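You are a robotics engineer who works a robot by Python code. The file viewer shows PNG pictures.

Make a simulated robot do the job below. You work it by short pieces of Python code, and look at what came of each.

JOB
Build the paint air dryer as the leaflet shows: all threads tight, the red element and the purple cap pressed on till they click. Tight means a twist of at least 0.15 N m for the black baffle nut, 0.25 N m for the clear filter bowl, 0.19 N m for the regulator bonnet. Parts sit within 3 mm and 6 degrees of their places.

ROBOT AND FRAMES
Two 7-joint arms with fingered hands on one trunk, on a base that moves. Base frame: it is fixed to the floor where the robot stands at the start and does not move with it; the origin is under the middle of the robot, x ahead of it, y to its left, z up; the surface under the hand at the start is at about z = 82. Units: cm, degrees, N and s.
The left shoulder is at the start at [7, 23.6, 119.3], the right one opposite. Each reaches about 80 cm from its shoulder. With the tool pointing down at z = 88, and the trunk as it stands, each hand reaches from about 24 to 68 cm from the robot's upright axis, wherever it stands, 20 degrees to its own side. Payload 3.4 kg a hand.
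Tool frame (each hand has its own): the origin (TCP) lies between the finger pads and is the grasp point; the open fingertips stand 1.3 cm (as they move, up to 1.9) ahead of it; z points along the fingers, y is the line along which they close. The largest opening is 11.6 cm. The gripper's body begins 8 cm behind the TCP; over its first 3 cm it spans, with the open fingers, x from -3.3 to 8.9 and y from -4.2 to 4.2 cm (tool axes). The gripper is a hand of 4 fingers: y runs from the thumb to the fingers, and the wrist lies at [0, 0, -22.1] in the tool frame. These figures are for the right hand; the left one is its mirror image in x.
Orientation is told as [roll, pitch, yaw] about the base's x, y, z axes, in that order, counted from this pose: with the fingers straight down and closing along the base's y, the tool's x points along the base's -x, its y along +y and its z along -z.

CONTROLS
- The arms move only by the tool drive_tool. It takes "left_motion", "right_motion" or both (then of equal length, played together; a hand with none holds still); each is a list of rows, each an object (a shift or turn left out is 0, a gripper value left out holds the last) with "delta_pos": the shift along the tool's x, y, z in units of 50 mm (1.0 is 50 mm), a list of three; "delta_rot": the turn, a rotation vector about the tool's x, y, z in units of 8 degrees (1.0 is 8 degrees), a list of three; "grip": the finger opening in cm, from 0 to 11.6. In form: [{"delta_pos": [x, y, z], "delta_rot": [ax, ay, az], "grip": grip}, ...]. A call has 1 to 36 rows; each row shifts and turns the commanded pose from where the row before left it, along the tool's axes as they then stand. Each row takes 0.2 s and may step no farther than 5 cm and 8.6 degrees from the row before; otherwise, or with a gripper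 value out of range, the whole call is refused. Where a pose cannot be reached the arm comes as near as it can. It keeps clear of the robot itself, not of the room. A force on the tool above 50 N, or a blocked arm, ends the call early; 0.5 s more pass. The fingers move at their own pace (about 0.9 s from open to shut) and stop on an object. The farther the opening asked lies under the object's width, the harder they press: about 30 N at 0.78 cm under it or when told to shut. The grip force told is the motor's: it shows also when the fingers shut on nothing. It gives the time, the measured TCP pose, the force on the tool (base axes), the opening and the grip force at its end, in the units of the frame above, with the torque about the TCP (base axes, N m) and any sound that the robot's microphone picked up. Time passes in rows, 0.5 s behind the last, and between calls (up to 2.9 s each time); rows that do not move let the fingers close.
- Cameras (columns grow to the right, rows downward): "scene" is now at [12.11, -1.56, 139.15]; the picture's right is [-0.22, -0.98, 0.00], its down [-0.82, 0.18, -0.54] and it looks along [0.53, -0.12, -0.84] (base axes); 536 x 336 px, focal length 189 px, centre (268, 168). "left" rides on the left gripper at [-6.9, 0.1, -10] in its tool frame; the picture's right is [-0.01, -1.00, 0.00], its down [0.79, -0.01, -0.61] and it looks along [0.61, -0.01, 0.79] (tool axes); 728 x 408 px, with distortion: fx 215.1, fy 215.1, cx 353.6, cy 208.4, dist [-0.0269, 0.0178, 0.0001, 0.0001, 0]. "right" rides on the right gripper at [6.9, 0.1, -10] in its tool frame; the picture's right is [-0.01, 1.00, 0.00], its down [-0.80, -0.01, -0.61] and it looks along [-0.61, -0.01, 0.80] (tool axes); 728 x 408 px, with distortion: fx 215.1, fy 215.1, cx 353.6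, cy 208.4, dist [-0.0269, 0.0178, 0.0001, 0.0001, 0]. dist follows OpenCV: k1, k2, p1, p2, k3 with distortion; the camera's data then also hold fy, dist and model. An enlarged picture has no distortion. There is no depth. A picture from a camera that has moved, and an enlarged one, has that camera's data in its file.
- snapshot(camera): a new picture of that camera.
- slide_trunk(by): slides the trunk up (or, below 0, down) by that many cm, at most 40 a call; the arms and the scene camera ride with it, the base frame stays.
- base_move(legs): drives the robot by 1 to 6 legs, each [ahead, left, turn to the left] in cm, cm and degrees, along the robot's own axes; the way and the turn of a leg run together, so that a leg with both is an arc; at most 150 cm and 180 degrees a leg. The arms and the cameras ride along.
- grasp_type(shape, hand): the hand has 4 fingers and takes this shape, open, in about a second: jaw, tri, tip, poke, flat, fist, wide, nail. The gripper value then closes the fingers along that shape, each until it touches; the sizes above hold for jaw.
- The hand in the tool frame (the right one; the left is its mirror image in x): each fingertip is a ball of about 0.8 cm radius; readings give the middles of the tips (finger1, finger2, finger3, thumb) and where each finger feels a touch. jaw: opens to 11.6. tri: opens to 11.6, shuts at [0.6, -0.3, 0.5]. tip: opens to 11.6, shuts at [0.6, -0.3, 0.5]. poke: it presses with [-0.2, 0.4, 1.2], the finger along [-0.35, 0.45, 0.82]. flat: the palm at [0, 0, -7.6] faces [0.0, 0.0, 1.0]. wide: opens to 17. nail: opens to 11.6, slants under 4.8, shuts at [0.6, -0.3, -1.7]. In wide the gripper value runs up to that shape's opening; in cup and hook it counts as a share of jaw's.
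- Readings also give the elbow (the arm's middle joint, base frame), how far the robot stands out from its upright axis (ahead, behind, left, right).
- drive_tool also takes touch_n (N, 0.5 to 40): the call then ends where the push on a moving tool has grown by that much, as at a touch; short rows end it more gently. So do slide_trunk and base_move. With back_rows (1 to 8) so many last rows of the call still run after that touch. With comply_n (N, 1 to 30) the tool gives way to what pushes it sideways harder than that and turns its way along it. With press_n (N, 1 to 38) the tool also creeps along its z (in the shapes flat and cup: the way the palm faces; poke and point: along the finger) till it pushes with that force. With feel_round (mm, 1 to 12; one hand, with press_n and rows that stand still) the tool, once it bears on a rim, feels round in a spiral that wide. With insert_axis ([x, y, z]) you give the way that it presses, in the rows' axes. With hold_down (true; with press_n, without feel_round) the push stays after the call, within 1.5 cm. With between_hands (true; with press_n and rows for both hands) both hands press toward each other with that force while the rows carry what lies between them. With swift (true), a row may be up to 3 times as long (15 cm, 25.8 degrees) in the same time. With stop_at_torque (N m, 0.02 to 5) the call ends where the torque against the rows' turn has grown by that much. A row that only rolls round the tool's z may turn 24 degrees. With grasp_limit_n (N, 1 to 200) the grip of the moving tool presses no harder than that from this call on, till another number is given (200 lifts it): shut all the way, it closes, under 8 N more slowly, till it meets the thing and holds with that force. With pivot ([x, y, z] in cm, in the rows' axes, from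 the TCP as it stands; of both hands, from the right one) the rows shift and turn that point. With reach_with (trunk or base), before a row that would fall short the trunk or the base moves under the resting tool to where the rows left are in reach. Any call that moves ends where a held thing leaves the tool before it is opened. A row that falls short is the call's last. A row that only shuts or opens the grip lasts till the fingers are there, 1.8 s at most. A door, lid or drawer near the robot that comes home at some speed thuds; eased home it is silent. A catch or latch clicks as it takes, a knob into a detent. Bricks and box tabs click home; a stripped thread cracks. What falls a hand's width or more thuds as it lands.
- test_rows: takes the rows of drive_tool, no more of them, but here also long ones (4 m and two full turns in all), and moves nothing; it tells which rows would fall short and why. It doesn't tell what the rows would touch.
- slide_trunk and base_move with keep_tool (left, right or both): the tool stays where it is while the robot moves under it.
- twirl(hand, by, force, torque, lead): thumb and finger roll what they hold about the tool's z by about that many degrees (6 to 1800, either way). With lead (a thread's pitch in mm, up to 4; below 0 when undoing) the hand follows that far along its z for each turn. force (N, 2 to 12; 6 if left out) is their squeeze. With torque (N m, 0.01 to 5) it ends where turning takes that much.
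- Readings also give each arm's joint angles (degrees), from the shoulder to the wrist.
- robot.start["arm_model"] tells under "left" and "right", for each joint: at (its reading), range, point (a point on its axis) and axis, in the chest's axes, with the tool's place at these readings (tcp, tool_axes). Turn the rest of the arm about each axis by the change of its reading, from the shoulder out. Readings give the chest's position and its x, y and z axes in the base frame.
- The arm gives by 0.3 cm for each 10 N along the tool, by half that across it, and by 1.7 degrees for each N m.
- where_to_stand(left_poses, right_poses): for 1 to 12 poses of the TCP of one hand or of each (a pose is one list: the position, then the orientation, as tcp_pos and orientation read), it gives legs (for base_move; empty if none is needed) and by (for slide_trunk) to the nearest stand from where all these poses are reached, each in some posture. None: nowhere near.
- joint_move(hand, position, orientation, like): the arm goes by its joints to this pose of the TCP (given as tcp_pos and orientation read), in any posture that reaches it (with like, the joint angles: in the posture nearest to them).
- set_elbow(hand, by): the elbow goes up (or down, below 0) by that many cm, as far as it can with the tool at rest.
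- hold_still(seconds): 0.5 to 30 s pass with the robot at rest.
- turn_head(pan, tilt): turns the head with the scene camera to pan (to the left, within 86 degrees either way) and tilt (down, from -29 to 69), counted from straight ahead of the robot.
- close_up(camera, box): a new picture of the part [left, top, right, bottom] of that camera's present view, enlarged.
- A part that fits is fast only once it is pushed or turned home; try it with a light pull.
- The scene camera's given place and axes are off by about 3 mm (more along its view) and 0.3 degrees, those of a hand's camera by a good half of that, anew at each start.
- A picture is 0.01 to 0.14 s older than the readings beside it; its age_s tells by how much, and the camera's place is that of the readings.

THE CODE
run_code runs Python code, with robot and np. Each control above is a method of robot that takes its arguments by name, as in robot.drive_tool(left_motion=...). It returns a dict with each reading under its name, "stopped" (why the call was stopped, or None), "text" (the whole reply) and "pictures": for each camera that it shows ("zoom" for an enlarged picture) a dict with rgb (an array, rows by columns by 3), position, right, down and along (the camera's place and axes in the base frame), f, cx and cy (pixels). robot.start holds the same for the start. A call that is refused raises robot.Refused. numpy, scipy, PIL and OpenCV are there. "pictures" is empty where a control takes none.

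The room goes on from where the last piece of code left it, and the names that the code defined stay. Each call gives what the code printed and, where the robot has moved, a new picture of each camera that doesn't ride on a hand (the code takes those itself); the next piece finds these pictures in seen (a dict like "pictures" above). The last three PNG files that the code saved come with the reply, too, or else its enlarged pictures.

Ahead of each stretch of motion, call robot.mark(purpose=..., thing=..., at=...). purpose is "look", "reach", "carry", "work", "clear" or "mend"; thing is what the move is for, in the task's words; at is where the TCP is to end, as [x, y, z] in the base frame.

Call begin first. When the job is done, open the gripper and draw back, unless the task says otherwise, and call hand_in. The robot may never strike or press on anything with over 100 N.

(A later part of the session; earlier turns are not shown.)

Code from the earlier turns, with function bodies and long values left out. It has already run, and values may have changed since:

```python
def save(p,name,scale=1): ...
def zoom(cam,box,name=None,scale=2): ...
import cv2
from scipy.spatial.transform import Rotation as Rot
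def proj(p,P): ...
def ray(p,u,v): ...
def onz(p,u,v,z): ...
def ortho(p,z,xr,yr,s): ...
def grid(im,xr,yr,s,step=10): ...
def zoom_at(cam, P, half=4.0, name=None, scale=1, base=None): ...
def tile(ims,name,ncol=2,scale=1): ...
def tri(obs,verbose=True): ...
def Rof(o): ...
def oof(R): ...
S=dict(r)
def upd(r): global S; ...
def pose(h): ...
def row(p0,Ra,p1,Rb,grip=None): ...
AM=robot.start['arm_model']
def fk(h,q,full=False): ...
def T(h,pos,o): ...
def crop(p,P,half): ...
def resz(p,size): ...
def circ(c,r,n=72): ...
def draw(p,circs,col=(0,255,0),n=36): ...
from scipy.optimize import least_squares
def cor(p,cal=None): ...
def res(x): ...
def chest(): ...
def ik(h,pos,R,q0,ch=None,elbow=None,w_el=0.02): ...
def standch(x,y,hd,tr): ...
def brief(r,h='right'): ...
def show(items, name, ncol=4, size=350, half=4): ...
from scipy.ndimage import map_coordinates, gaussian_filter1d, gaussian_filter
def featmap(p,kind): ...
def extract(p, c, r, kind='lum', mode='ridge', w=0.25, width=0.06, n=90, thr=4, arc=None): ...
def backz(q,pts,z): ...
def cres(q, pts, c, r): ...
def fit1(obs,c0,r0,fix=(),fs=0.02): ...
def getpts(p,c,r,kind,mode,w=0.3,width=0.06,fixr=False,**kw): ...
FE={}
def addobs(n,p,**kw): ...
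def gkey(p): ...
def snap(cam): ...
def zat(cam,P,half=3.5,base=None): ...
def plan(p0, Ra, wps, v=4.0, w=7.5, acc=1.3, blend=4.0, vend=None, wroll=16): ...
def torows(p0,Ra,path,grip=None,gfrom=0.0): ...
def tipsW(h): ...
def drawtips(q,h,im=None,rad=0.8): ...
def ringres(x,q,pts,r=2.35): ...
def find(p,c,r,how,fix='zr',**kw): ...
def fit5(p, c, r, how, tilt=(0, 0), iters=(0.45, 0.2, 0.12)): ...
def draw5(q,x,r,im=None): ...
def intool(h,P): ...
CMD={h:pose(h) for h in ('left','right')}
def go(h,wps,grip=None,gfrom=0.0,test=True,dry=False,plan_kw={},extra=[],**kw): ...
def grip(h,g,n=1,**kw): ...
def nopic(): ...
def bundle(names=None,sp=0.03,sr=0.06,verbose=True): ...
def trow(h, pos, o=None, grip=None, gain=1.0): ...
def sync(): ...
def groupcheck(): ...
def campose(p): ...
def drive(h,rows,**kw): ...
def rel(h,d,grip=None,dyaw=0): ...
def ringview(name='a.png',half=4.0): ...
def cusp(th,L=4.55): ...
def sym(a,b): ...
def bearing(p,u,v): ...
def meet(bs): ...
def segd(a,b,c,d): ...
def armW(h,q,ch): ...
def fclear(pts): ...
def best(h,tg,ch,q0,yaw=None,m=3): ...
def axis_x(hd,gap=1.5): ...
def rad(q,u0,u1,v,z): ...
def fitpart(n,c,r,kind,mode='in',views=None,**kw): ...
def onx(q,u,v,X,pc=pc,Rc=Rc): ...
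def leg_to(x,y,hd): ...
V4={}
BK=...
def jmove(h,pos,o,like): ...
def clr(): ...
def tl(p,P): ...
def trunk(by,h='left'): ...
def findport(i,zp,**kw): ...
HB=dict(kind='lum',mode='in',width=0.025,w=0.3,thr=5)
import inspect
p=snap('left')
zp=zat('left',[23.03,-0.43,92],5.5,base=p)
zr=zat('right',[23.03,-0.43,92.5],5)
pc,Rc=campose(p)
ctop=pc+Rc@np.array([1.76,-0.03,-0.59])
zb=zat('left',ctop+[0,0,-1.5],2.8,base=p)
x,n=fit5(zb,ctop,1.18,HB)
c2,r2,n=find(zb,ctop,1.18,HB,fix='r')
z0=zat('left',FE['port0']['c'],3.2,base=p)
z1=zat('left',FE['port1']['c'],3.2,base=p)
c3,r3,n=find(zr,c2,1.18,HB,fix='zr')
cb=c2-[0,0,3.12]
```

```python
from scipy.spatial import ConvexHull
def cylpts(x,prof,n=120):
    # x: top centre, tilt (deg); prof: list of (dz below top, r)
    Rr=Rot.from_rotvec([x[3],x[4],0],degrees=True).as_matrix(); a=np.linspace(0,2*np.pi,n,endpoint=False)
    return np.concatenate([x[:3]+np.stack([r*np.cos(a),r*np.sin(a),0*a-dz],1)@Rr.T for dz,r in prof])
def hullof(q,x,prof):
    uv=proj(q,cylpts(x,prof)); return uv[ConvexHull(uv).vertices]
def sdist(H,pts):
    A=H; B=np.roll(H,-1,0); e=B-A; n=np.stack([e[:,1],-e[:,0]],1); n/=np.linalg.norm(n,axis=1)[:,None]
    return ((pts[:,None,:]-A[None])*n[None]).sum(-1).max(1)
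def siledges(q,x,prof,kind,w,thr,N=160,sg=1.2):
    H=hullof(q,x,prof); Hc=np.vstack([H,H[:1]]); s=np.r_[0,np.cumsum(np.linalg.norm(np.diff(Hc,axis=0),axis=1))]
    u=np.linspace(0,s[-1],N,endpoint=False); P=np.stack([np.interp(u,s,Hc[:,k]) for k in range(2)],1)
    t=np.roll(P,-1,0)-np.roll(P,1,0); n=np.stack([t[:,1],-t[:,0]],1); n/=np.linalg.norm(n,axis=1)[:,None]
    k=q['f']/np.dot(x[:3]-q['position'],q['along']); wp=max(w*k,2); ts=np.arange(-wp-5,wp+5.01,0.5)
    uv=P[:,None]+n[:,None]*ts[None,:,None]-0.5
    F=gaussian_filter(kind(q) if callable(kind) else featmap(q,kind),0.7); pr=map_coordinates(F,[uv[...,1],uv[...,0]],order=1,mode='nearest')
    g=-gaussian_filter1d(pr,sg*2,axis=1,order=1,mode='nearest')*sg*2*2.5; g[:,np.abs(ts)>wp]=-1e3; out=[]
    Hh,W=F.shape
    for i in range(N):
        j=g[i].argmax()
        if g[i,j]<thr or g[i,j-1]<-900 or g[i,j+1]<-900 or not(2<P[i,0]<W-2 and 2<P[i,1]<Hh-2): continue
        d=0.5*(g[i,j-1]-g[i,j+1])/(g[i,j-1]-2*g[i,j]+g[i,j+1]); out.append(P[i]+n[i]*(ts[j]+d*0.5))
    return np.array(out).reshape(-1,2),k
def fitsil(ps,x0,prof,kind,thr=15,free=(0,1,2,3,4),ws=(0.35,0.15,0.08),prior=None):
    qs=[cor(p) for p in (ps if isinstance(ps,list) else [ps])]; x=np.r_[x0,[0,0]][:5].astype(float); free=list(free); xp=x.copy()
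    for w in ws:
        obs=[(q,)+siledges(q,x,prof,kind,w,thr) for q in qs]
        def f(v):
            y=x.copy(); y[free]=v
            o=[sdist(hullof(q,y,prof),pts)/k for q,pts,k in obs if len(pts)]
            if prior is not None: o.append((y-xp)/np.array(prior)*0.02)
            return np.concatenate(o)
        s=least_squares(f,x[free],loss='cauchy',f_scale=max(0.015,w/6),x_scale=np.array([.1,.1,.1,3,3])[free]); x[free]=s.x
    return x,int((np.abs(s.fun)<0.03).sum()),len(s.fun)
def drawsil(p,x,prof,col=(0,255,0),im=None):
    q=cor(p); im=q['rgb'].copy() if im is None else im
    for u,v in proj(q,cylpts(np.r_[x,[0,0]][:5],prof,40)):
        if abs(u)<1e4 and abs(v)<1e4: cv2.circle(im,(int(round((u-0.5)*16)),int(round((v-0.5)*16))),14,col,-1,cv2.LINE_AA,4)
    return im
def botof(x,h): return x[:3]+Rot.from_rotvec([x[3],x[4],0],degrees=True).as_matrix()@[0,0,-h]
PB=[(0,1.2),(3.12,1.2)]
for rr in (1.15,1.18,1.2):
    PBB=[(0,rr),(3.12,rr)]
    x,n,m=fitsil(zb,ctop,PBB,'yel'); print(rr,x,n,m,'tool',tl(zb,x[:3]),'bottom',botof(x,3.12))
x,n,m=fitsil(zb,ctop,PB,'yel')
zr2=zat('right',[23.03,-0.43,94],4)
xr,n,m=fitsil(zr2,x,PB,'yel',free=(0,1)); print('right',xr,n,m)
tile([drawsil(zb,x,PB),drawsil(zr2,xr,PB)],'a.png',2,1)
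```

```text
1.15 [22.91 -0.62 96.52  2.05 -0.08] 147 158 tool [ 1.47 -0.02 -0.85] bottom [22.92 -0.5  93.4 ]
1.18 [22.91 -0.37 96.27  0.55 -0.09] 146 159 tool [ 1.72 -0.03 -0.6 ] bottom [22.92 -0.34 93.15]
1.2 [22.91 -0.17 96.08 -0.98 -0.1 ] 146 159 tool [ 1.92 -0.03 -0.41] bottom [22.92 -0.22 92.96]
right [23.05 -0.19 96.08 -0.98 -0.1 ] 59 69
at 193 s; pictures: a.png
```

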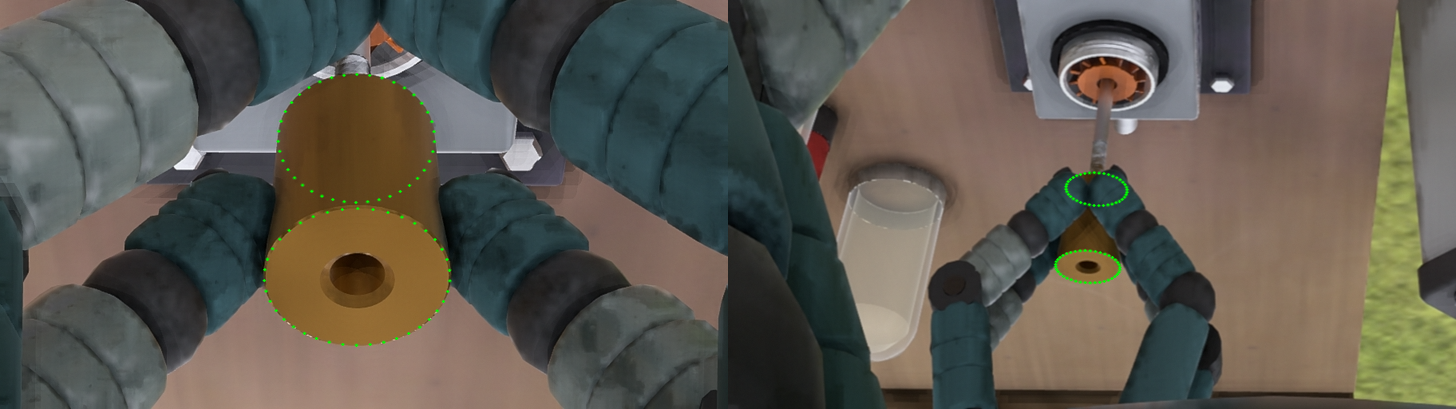

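```python
def relrows(h,steps):
    # steps: list of world shifts (or (shift,grip)); no turn
    R=CMD[h][1]; rows=[]
    for s in steps:
        g=None
        if isinstance(s,tuple): s,g=s
        d={'delta_pos':(R.T@np.array(s,float)/5).tolist()}
        if g is not None: d['grip']=float(g)
        rows.append(d)
    return rows
z0_=pose('left')[0][2]
rows=relrows('left',[[0.045,-0.10,-0.15],[0,0,-0.2],[0,0,-0.2],[0,0,-0.25],[0,0,-0.3]]+[[0,0,-0.5]]*6+[[0,0,-0.3],[0,0,-0.2],[0,0,-0.15],[0,0,-0.1]])
r=drive('left',rows,touch_n=3)
print(z0_-pose('left')[0][2])
p=snap('left'); zp=zat('left',[23.03,-0.43,90],4,base=p); zr=zat('right',[23.03,-0.43,90.5],4)
tile([zp,zr],'a.png',2,1)
```

```text
t=196.2 left pos [23.2, -2.35, 91.05] ori [0.1, -0.3, -90.0] F [0.1, 0.0, -0.2] T [-0.02, 0.03, 0.01] open 1.21 gf 6.0 stopped=None
   left_touch: [-, [1.93, 1.13, 0.54], [1.87, -1.09, 0.46], -]
   left joints allow a turn about the tool's z of: [170.0, -220.0]
   picture pose [23.07 -2.36 91.04] [ -0.09  -0.38 -90.  ] minus commanded [-0.07 -0.01 -0.11]
4.650000000000006
at 196 s; pictures: scene, a.png
```

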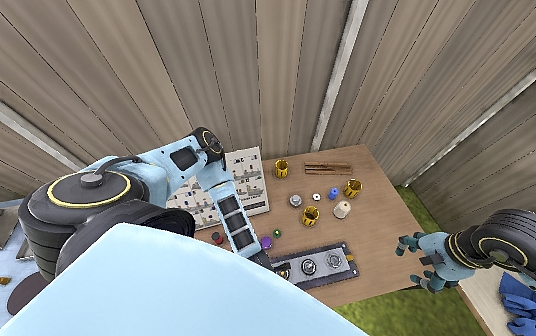

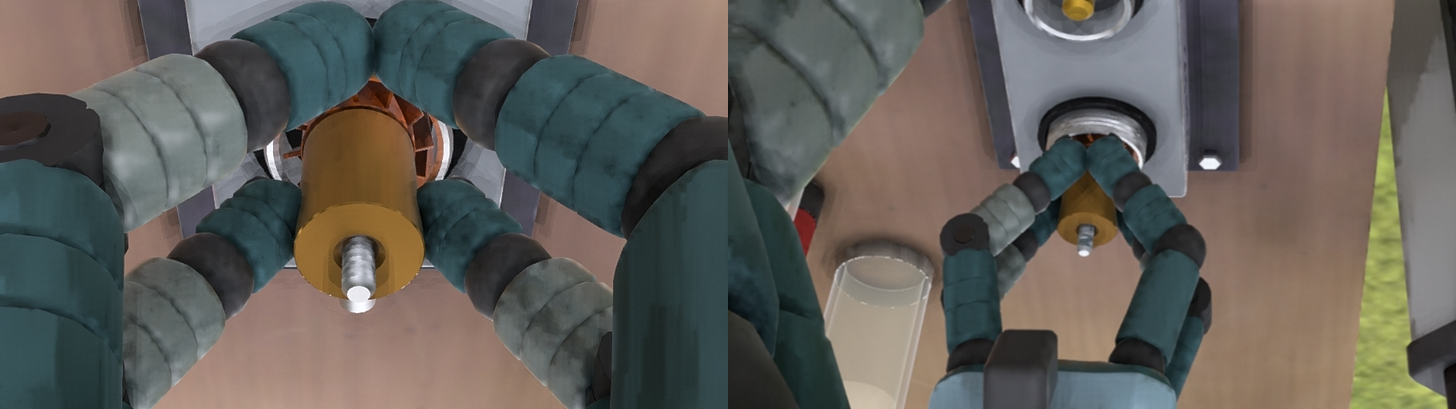

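```python
r=drive('left',relrows('left',[[0,0,-0.1],[0,0,-0.1],[0,0,-0.07]]),touch_n=2)
print({k:(v if not isinstance(v,dict) else list(v.keys())) for k,v in BK.items()})
print(list(V4.keys()))
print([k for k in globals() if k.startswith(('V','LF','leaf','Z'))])
import glob; print(glob.glob('*.png'))
```

```text
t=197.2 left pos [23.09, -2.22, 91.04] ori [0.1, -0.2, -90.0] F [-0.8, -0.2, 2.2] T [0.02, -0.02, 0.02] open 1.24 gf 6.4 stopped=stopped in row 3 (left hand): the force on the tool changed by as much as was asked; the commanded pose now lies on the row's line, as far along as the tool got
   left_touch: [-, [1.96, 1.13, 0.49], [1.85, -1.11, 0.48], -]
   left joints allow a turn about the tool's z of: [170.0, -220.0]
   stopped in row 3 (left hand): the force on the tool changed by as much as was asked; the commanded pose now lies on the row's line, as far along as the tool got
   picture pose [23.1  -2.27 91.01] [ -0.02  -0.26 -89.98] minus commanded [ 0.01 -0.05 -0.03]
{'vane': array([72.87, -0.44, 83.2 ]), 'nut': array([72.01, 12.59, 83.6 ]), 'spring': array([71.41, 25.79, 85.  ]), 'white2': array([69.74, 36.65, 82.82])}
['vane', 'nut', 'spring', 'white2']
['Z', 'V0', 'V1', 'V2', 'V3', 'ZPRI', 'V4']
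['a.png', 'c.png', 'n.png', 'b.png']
at 197 s; pictures: scene
```

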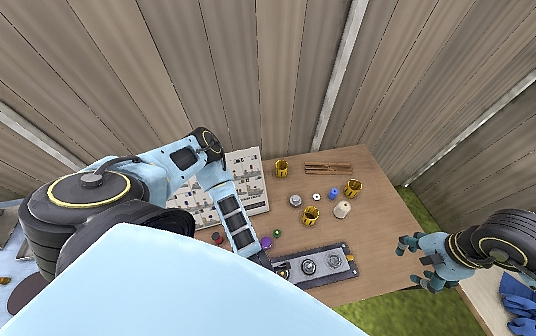

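```python
ims=[]
for k in ('nut','spring','white2'):
    v=V4[k]; print(k,type(v), v['position'] if isinstance(v,dict) else len(v)); ims.append(v)
p=snap('left')
z1=zoom('left',[0,120,240,255]); z2=zoom('left',[0,250,240,385])
tile(ims+[p,z1,z2],'a.png',2,1)
```

```text
nut <class 'dict'> [ 72.92  -7.03 125.02]
spring <class 'dict'> [ 72.92  -7.03 125.02]
white2 <class 'dict'> [ 72.92  -7.03 125.02]
at 197 s; pictures: a.png
```

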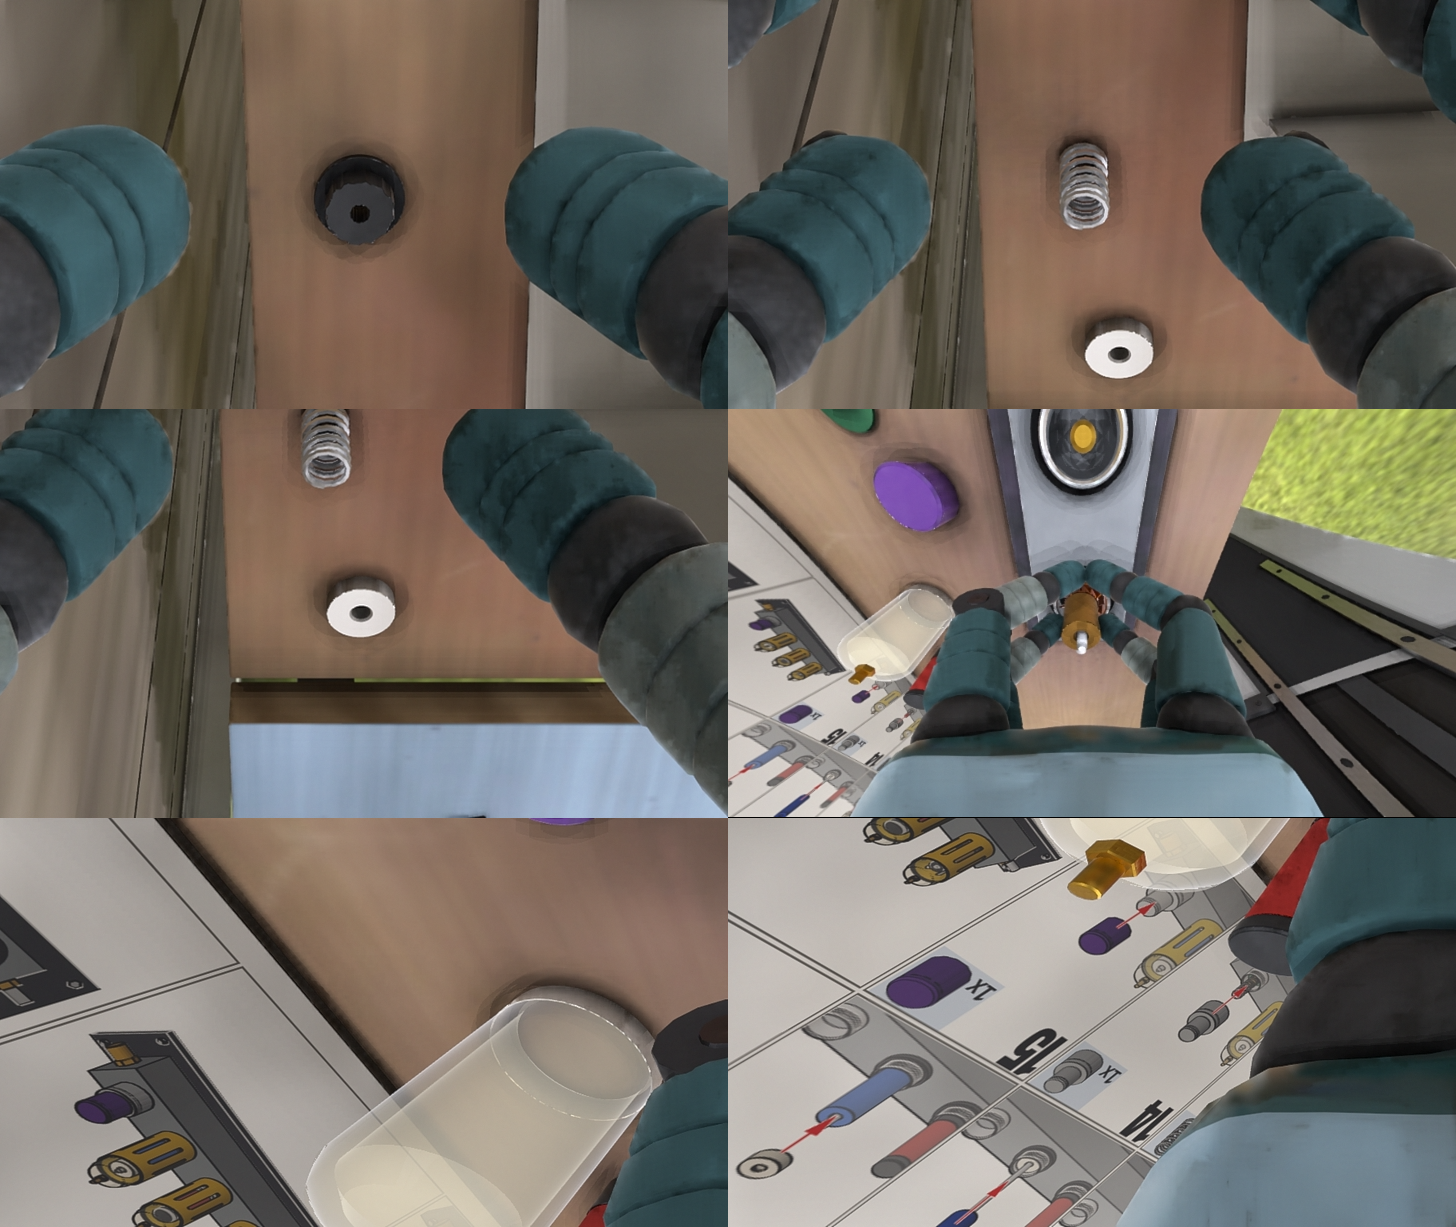

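```python
cp,cR=chest()
for nm,P in (('nut',[72,10.8,83.6]),('nut87',[72,10.8,87]),('spring',[71.4,24,84.5]),('white',[69.74,36.65,83.3])):
    for dz in (0,-4,-7,-10,-14):
        q,c=best('left',np.array(P),(cp+[0,0,dz],cR),q0=[75,45,-133,50,-30,45,-150],yaw=-90,m=10)
        print(nm,dz,np.round(q),round(c,2))
print(AM['left']['range'])
```

```text
nut 0 [  56.   46. -125.   35.  -45.   39. -162.] 5.68
nut -4 [  71.   54. -137.   52.  -49.   37. -154.] 6.34
nut -7 [  78.   59. -137.   60.  -59.   39. -148.] 6.33
nut -10 [  85.   65. -137.   67.  -67.   42. -143.] 6.11
nut -14 [  93.   71. -137.   74.  -74.   49. -139.] 5.52
nut87 0 [  70.   53. -137.   50.  -47.   36. -156.] 8.4
nut87 -4 [  79.   60. -137.   61.  -60.   39. -147.] 8.4
nut87 -7 [  86.   65. -137.   68.  -67.   43. -143.] 8.23
nut87 -10 [  92.   70. -137.   73.  -73.   48. -140.] 7.92
nut87 -14 [ 101.   75. -137.   79.  -79.   55. -137.] 7.26
spring 0 [   4.   66.  -39.   53.  -90.   50. -162.] nan
spring -4 [  12.   69.  -44.   53.  -90.   52. -162.] nan
spring -7 [  44.   78.  -93.   60.  -71.   45. -162.] 6.05
spring -10 [  85.   81. -137.   67.  -64.   43. -161.] 6.28
spring -14 [  97.   89. -137.   74.  -77.   52. -156.] 5.16
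white 0 [  87.  103. -137.   93.  -81.   28. -162.] nan
white -4 [ -34.   73.    4.   61.  -90.   55. -162.] nan
white -7 [  77.  105. -121.   74.  -90.   50. -162.] nan
white -10 [  85.  104. -137.   84.  -77.   43. -162.] nan
white -14 [  98.  109. -137.   79.  -86.   53. -162.] nan
[[-66.0, 170.0], [-23.0, 147.0], [-147.0, 147.0], [2.0, 144.0], [-164.0, 164.0], [-115.0, 115.0], [-172.0, 172.0]]
at 197 s; pictures: none, as the robot has not moved
```

```python
robot.mark(purpose='clear',thing='bronze element',at=[23.1,-2.25,97])
r=grip('left',3.5,1)
robot.mark(purpose='reach',thing='black baffle nut',at=[72,10.8,83.7])
r=go('left',[([23.1,-2.25,99],-90),([40,3,112],-90),([54,7,116],-90),([72,10.8,116],-90),([72,10.8,113],-90)],plan_kw=dict(v=4.5))
print(S['left_joint angles'],S['chest position'],clr())
p=snap('left'); zn=zat('left',[72,12.6,83],4,base=p); zr=zat('right',[23.03,-0.43,90.5],4)
V5={'nut':zn,'spring':zat('left',BK['spring'],4,base=p),'white2':zat('left',BK['white2'],4,base=p)}
tile([p,zn,zr,V5['spring']],'a.png',2,1)
```

```text
t=198.2 left pos [23.12, -2.23, 91.01] ori [0.2, -0.3, -90.0] F [0.0, -1.3, -0.1] T [0.02, -0.03, 0.01] open 3.44 gf 0.0 stopped=None
   left_mean force: [0.07, 0.22, 0.62]
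   left joints allow a turn about the tool's z of: [170.0, -220.0]
   picture pose [23.13 -2.27 90.98] [ -0.01  -0.3  -89.98] minus commanded [ 0.04 -0.05 -0.06]
18 left hand would fall short: row 4, 5, 6, 7, 8, 9, 10, 11, 12 (row 4: joint 4 at its end (1 is at the shoulder); short by 0.6 cm and 0.0 degrees; another posture of the arm reaches the last pose; with reach_with the robot looks for a place from which the rows are in reach)
Traceback (most recent call last):
  File "code122", line 5, in <module>
    r=go('left',[([23.1,-2.25,99],-90),([40,3,112],-90),([54,7,116],-90),([72,10.8,116],-90),([72,10.8,113],-90)],plan_kw=dict(v=4.5))
  File "code45", line 22, in go
    if not dry: raise RuntimeError('would fall short')
                ^^^^^^^^^^^^^^^^^^^^^^^^^^^^^^^^^^^^^^
RuntimeError: would fall short
at 198 s; pictures: scene
```

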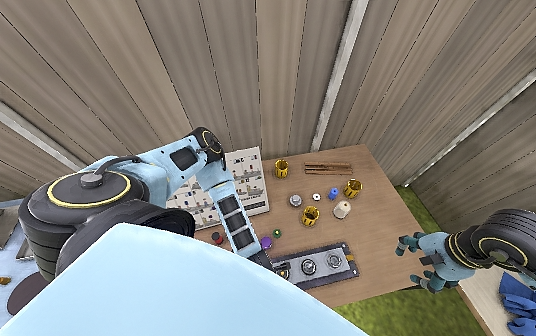

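```python
r=go('left',[([23.1,-2.25,96.5],-90),([35,-5,100],-90),([54,-3,114.5],-90),([72,10.8,114.5],-90)],plan_kw=dict(v=4.5))
print(S['left_joint angles'],S['chest position'],clr())
p=snap('left'); zn=zat('left',[72,12.6,83],4,base=p); zr=zat('right',[23.03,-0.43,90.5],4)
V5={'nut':zn,'spring':zat('left',BK['spring'],4,base=p),'white2':zat('left',BK['white2'],4,base=p)}
tile([p,zn,zr,V5['spring']],'a.png',2,1)
```

```text
t=203.1 left pos [72.0, 10.78, 114.42] ori [-0.1, 0.1, -90.0] F [0.6, 0.3, 0.0] T [0.0, -0.03, -0.01] open 3.48 gf 0.1 stopped=None
   left joints allow a turn about the tool's z of: [30.0, -300.0]
   picture pose [ 72.1   10.94 114.47] [ -0.31  -0.1  -90.05] minus commanded [ 0.1   0.14 -0.03]
[97.9, 88.1, -105.6, 90.0, -89.6, 82.3, -134.5] [6.16, 0.97, 140.91] 29.34
at 203 s; pictures: scene, a.png
```

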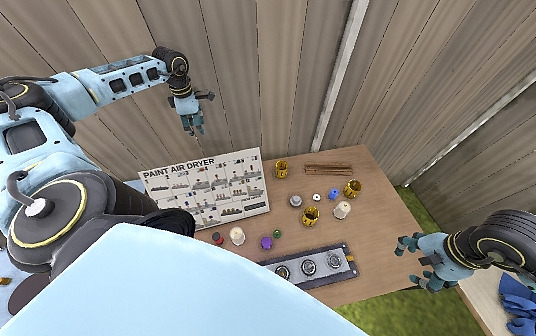

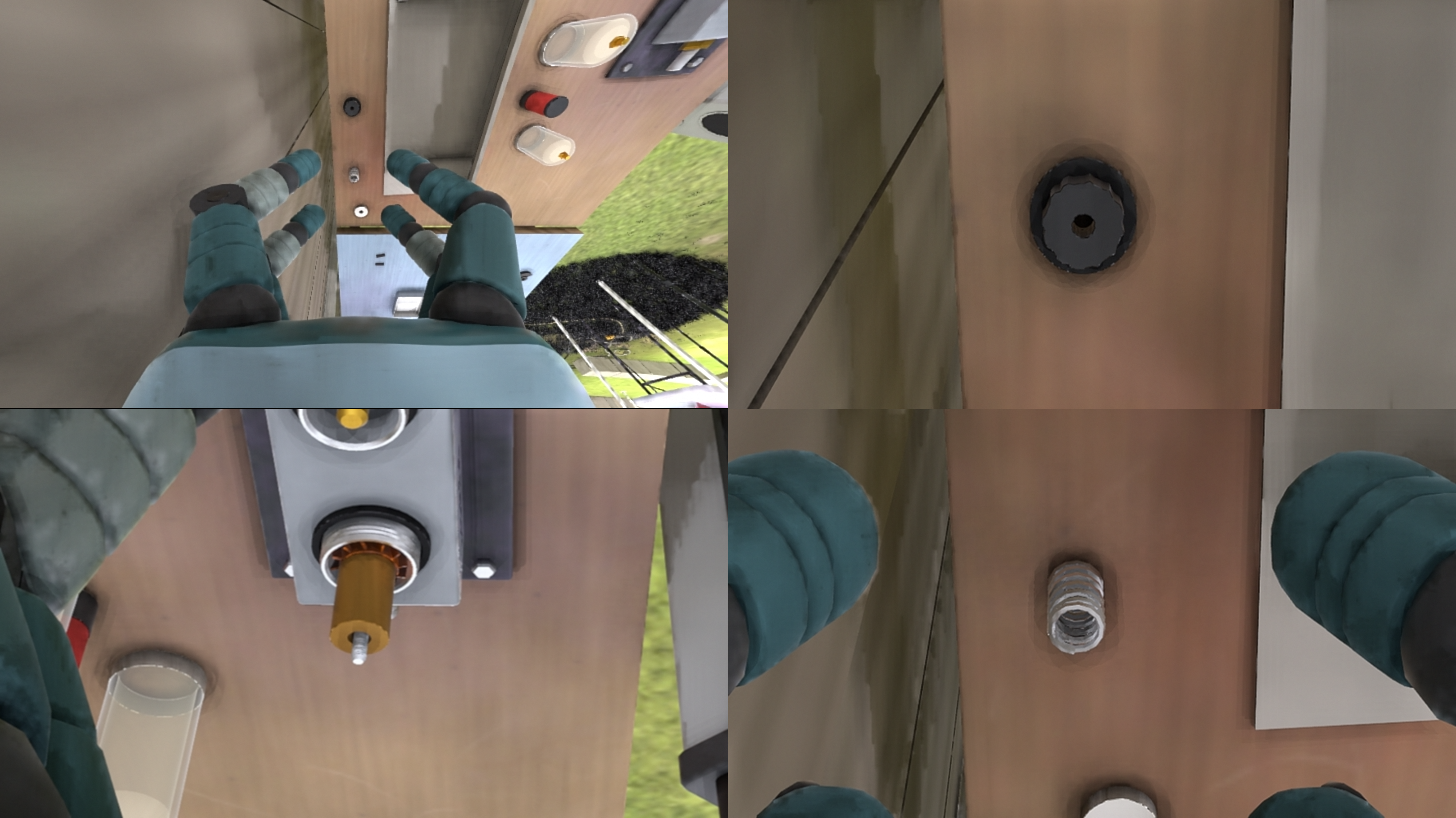

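```python
def jpath(h,q1,n=11):
    q0=np.array(S[h+'_joint angles'])
    for t in np.linspace(0,1,n):
        P,R,pts=armW(h,q0+(q1-q0)*t,chest()); print(round(t,1),P,np.round(oof(R)),'clr',round(fclear(pts),1),'wrist',np.round(pts[5],1))
q87,c=best('left',np.array([72,10.75,86.5]),chest(),q0=[75,45,-133,50,-30,45,-150],yaw=-90,m=10); print(np.round(q87),c)
jpath('left',q87)
# nut centre from this picture
PN=[(0,1.22),(1.15,1.62),(1.4,1.62)]
x,n,m=fitsil([zn,V4['nut']],[72,12.6,83.48],PN,'dark',free=(0,1)); print(x,n,m)
x,n,m=fitsil([zn],[72,12.6,83.48],PN,'dark',free=(0,1)); print(x,n,m)
nopic()
```

```text
[  68.   51. -137.   48.  -45.   36. -157.] 8.075975412780798
0.0 [ 71.96  11.04 114.4 ] [ -0.  -0. -90.] clr 29.3 wrist [ 72.   11.1 136.5]
0.1 [ 71.58   9.92 111.14] [ -3.  -1. -91.] clr 26.9 wrist [ 72.9  10.4 133.2]
0.2 [ 71.19   9.12 107.94] [ -6.  -2. -91.] clr 24.3 wrist [ 73.5  10.  129.9]
0.3 [ 70.83   8.62 104.8 ] [ -8.  -3. -91.] clr 21.7 wrist [ 73.8   9.7 126.7]
0.4 [ 70.56   8.41 101.73] [ -9.  -3. -90.] clr 19.2 wrist [ 73.9   9.7 123.6]
0.5 [70.41  8.45 98.78] [ -9.  -3. -89.] clr 17.0 wrist [ 73.9   9.7 120.6]
0.6 [70.39  8.72 95.95] [ -9.  -3. -89.] clr 14.9 wrist [ 73.7   9.9 117.8]
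0.7 [70.54  9.16 93.28] [ -7.  -2. -89.] clr 13.0 wrist [ 73.4  10.2 115.2]
0.8 [70.86  9.7  90.79] [ -6.  -2. -89.] clr 11.3 wrist [ 73.   10.4 112.8]
0.9 [71.35 10.26 88.53] [ -3.  -1. -89.] clr 9.6 wrist [ 72.5  10.6 110.6]
1.0 [72.   10.75 86.5 ] [  0.   0. -90.] clr 8.1 wrist [ 72.   10.7 108.6]
[71.93 12.74 83.48  0.    0.  ] 92 147
[72.13 12.94 83.48  0.    0.  ] 77 126
at 203 s; pictures: n.png
```

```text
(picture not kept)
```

```python
r=jmove('left',[72,10.8,86.5],-90,q87); print(clr())
p=snap('left'); zn=zat('left',[72,12.7,83],2.6,base=p); V6={'nut':zn,'spring':zat('left',BK['spring'],4,base=p)}
x,n,m=fitsil([zn],[72,12.7,83.48],PN,'dark',free=(0,1)); print(x,n,m,tl(zn,x[:3]))
im=np.clip(255*(zn['rgb']/255.)**0.5,0,255).astype(np.uint8)
tile([p,drawsil(zn,x,PN,im=im),V6['spring']],'a.png',2,1)
```

```text
t=204.6 left pos [71.97, 10.78, 86.46] ori [-0.4, 0.1, -89.9] F [0.6, 0.5, 0.0] T [0.0, 0.01, 0.0] open 3.50 gf 0.2 stopped=None
   [65.0, 53.1, -129.6, 47.8, -51.9, 38.0, -155.0] [52.89, 17.48, 131.42] [6.29, 0.91, 141.12]
8.15
[71.87 12.65 83.48  0.    0.  ] 30 49 [1.89 0.12 2.91]
at 205 s; pictures: scene, a.png
```

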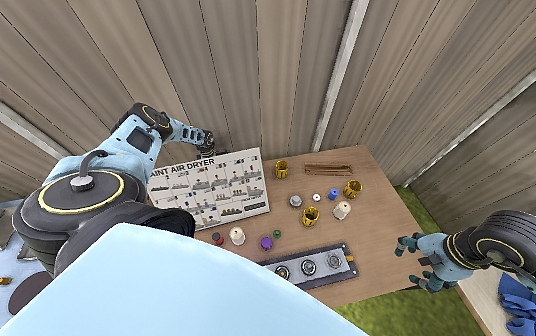

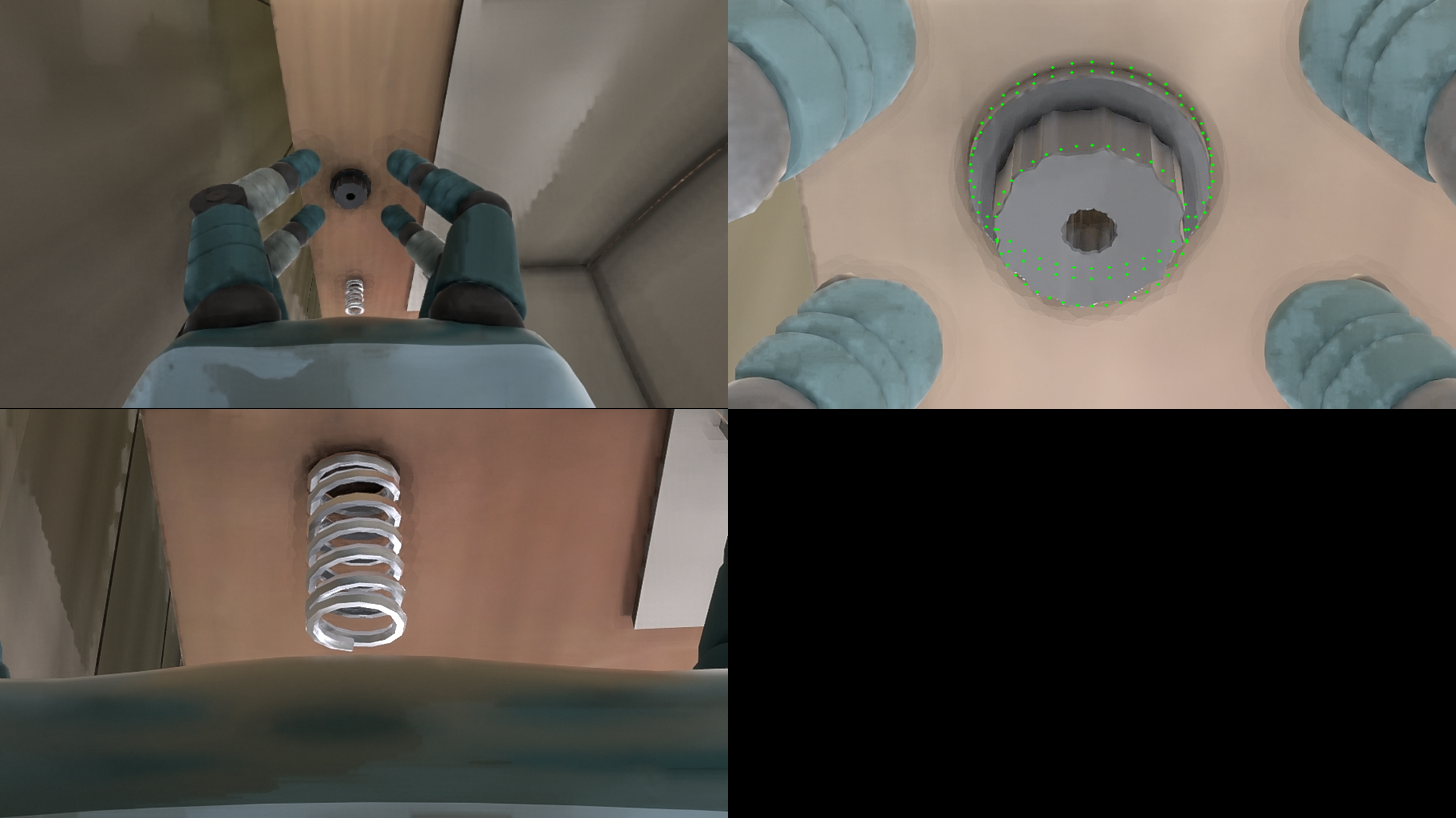

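```python
r=drive('left',relrows('left',[[0.08,0,-0.7],[0.04,0,-0.8],[0,0,-0.6],[0,0,-0.35],[0,0,-0.25]]),touch_n=3)
print(clr())
p=snap('left'); zn=zat('left',[71.9,12.65,83],2.6,base=p)
x,n,m=fitsil([zn],[71.9,12.65,83.48],PN,'dark',free=(0,1)); print(x,n,m,tl(zn,x[:3]))
im=np.clip(255*(zn['rgb']/255.)**0.5,0,255).astype(np.uint8)
tile([p,drawsil(zn,x,PN,im=im)],'a.png',2,1)
```

```text
t=206.3 left pos [72.13, 10.83, 83.93] ori [0.0, -0.1, -89.9] F [-0.5, -0.2, -0.5] T [-0.06, -0.01, 0.01] open 3.50 gf 0.1 stopped=None
   left joints allow a turn about the tool's z of: [10.0, -340.0]
   measured-commanded [0.01 0.03 0.13]
   picture pose [71.98 10.81 83.85] [ -0.21  -0.07 -89.87] minus commanded [-0.14  0.01  0.05]
6.1
[71.91 12.71 83.48  0.    0.  ] 35 55 [ 1.91 -0.07  0.37]
at 206 s; pictures: scene, a.png
```

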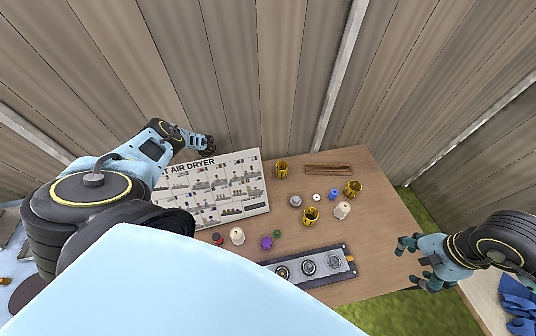

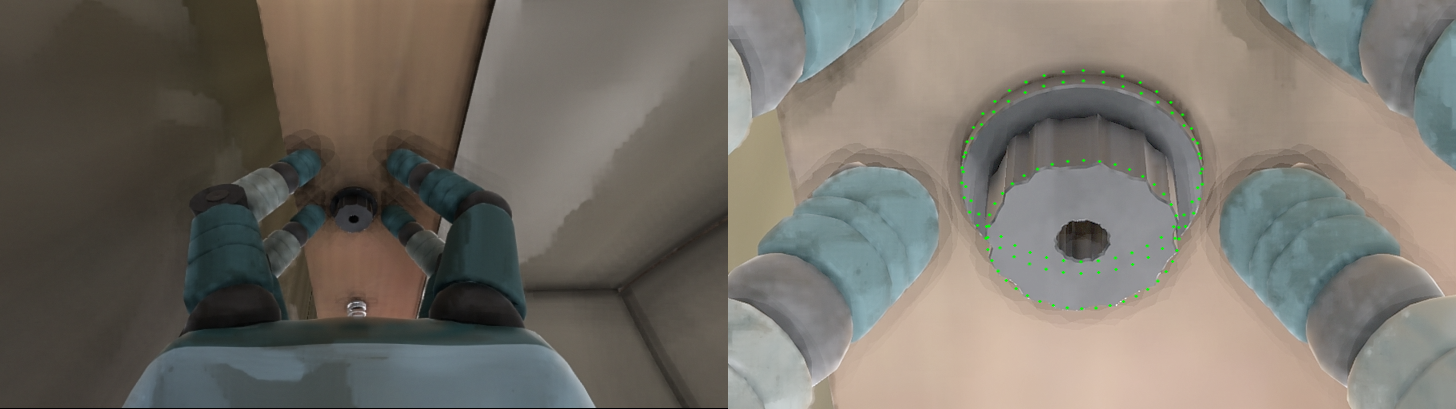

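```python
q=cor(zn)
for z in (83.48,83.55,83.6,83.7): print(z,onz(q,[354,241],z) if True else None)
r=drive('left',relrows('left',[[-0.05,0,-0.12],[0,0,-0.08]]),touch_n=3)
r=grip('left',0.4,1,grasp_limit_n=10)
print(S['left_fingertips'])
p=snap('left'); zn=zat('left',[71.9,12.65,83],2.6,base=p)
im=np.clip(255*(zn['rgb']/255.)**0.5,0,255).astype(np.uint8)
tile([p,im],'a.png',2,1)
```

```text
Traceback (most recent call last):
  File "code127", line 3, in <module>
    for z in (83.48,83.55,83.6,83.7): print(z,onz(q,[354,241],z) if True else None)
                                              ~~~^^^^^^^^^^^^^^^
TypeError: onz() missing 1 required positional argument: 'z'
at 206 s; pictures: none, as the robot has not moved
```

```python
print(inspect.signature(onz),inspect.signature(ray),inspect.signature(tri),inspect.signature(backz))
for z in (83.48,83.55,83.6,83.7): print(z,onz(q,354,241,z))
r=drive('left',relrows('left',[[-0.05,0,-0.12],[0,0,-0.08]]),touch_n=3)
r=grip('left',0.4,1,grasp_limit_n=10)
print(S['left_fingertips'])
p=snap('left'); zn=zat('left',[71.9,12.65,83],2.6,base=p)
im=np.clip(255*(zn['rgb']/255.)**0.5,0,255).astype(np.uint8)
tile([p,im],'a.png',2,1)
```

```text
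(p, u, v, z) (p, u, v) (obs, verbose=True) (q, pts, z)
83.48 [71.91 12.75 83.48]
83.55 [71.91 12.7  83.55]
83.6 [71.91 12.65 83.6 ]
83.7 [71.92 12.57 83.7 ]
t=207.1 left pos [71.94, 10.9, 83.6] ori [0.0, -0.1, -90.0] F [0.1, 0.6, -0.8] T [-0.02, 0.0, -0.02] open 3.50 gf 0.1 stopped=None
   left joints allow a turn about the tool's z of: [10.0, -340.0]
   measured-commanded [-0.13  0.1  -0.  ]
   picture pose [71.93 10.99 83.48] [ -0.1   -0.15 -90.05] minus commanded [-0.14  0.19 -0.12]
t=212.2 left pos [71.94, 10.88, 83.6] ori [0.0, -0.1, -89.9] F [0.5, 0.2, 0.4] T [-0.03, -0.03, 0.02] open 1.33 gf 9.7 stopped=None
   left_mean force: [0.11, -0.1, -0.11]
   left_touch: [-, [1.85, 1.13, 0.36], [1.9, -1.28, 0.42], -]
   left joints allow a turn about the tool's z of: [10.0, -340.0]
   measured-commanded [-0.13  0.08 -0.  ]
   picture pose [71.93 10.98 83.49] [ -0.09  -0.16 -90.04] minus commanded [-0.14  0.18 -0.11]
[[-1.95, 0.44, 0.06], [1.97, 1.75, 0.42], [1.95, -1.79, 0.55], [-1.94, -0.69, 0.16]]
at 213 s; pictures: scene, a.png
```

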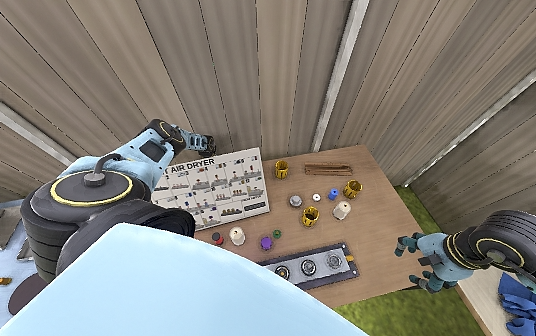

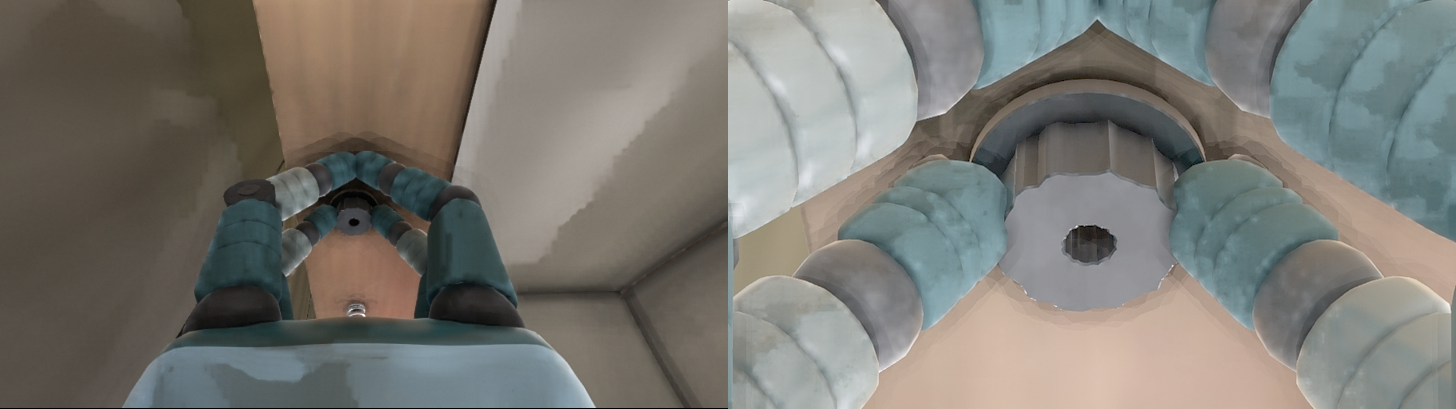

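```python
q=cor(zn); hc=onz(q,361,243,83.55); print(hc,tl(zn,hc)); NUT0=zn
robot.mark(purpose='carry',thing='black baffle nut',at=[23.03,1.47,93.9])
r=go('left',[([71.95,10.8,114.5],-90),([64,4,114.5],-90)],plan_kw=dict(v=4.0,vend=3))
print(clr(),S['left_joint angles'])
```

```text
[71.85 12.78 83.55] [ 1.8  -0.08 -0.06]
t=216.9 left pos [64.04, 4.03, 114.65] ori [0.1, 0.0, -89.9] F [-0.2, -0.6, -0.4] T [-0.01, -0.02, -0.02] open 1.33 gf 10.1 stopped=None
   left_touch: [-, [1.78, 1.22, 0.38], [1.95, -1.15, 0.35], -]
   left joints allow a turn about the tool's z of: [50.0, -280.0]
   measured-commanded [0.04 0.03 0.15]
   picture pose [ 63.89   4.15 114.64] [ -0.05  -0.18 -89.76] minus commanded [-0.11  0.15  0.14]
28.31 [99.9, 88.3, -107.4, 110.3, -92.5, 82.7, -114.1]
at 217 s; pictures: scene
```

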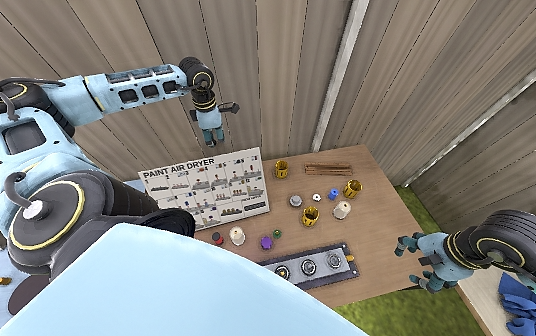

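```python
assert S['left_gripper_force']>5
r=go('left',[([53,-4,114],-45),([36,-6,101.5],35),([23.05,1.45,97.5],90),([23.05,1.45,94.9],90)],plan_kw=dict(v=4.0,w=8.2))
print(S['left_joint angles'])
p=snap('left'); zp=zat('left',[23.03,-0.43,92.5],3.5,base=p); zr=zat('right',[23.03,-0.43,92.5],4)
tile([p,zp,zr],'a.png',2,1)
```

```text
t=225.2 left pos [22.86, 1.33, 94.99] ori [-0.2, -0.2, 89.8] F [0.1, 0.7, -0.1] T [-0.01, -0.01, 0.0] open 1.32 gf 9.6 stopped=None
   left_touch: [-, [1.77, 1.17, 0.33], [1.87, -1.27, 0.43], -]
   left joints allow a turn about the tool's z of: [350.0, -30.0]
   measured-commanded [-0.19 -0.12  0.09]
   picture pose [22.88  1.41 94.98] [-0.38 -0.28 89.86] minus commanded [-0.17 -0.04  0.08]
[43.1, 42.1, -119.6, 136.0, -159.1, 82.2, 153.4]
at 227 s; pictures: scene, a.png
```

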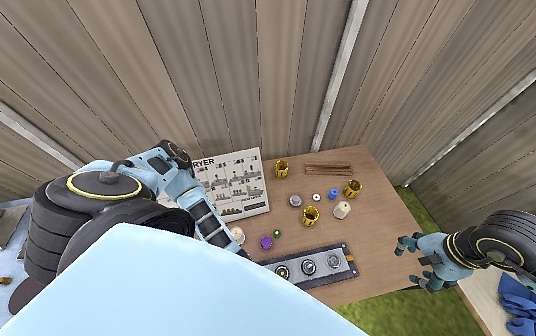

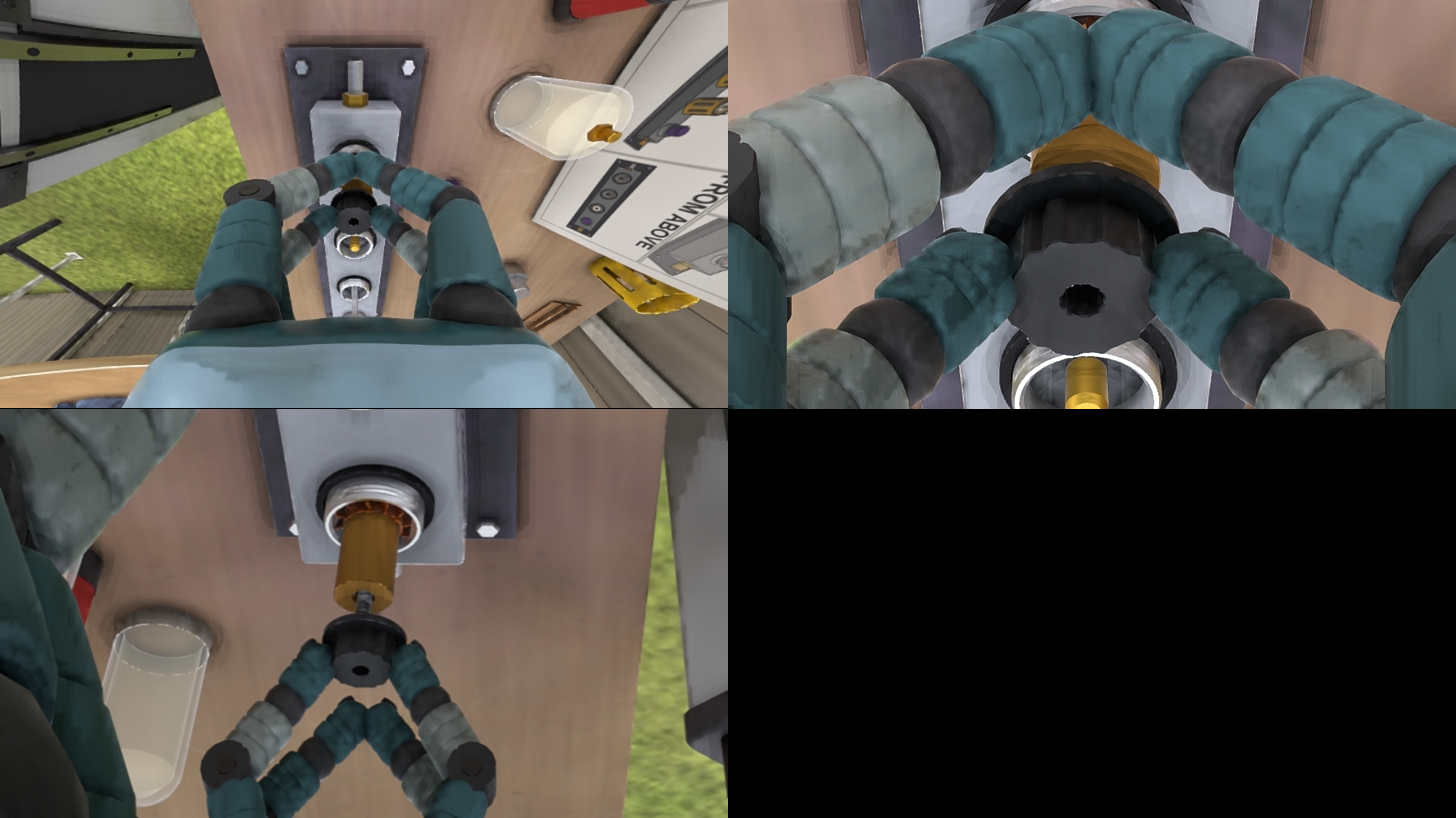

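```python
pc,Rc=campose(p)
zs=[zat('left',FE['port%d'%i]['c'],3.0,base=p) for i in range(3)]
for i in range(3): c,n=findport(i,zs[i]); print('left port',i,c,c-FE['port%d'%i]['c'],n)
zn=zat('left',pc+Rc@[1.8,-0.08,0.5],2.6,base=p)
PN=[(0,1.22),(1.2,1.62),(1.47,1.62)]
x0=pc+Rc@[1.8,-0.08,-0.06]; print('nut by tool',x0)
c,n=findport(0,zr); print('right port0',c,n)
zr2=zat('right',[23.03,-0.43,93],3)
xr,n,m=fitsil(zr2,x0+[0.1,0,0],PN,'dark',free=(0,1)); print('right nut',xr,n,m)
g=lambda im:np.clip(255*(im/255.)**0.55,0,255).astype(np.uint8)
tile([drawsil(zn,x0,PN+[(0,0.33)],im=g(zn['rgb'])),drawsil(zr2,xr,PN+[(0,0.33)],im=g(zr2['rgb'])),g(NUT0['rgb']),draw(zs[0],[(findport(0,zs[0])[0],1.92)])],'a.png',2,1)
```

```text
left port 0 [23.1  -0.47 88.28] [ 0.07 -0.03  0.  ] 28
left port 1 [ 23.2  -10.01  88.27] [ 0.15 -0.08  0.  ] 90
left port 2 [ 23.23 -19.51  88.28] [ 0.18 -0.08  0.  ] 84
nut by tool [22.97 -0.38 95.03]
right port0 [23.11 -0.58 88.28] 60
right nut [22.93 -0.56 95.03  0.    0.  ] 32 35
at 231 s; pictures: a.png
```

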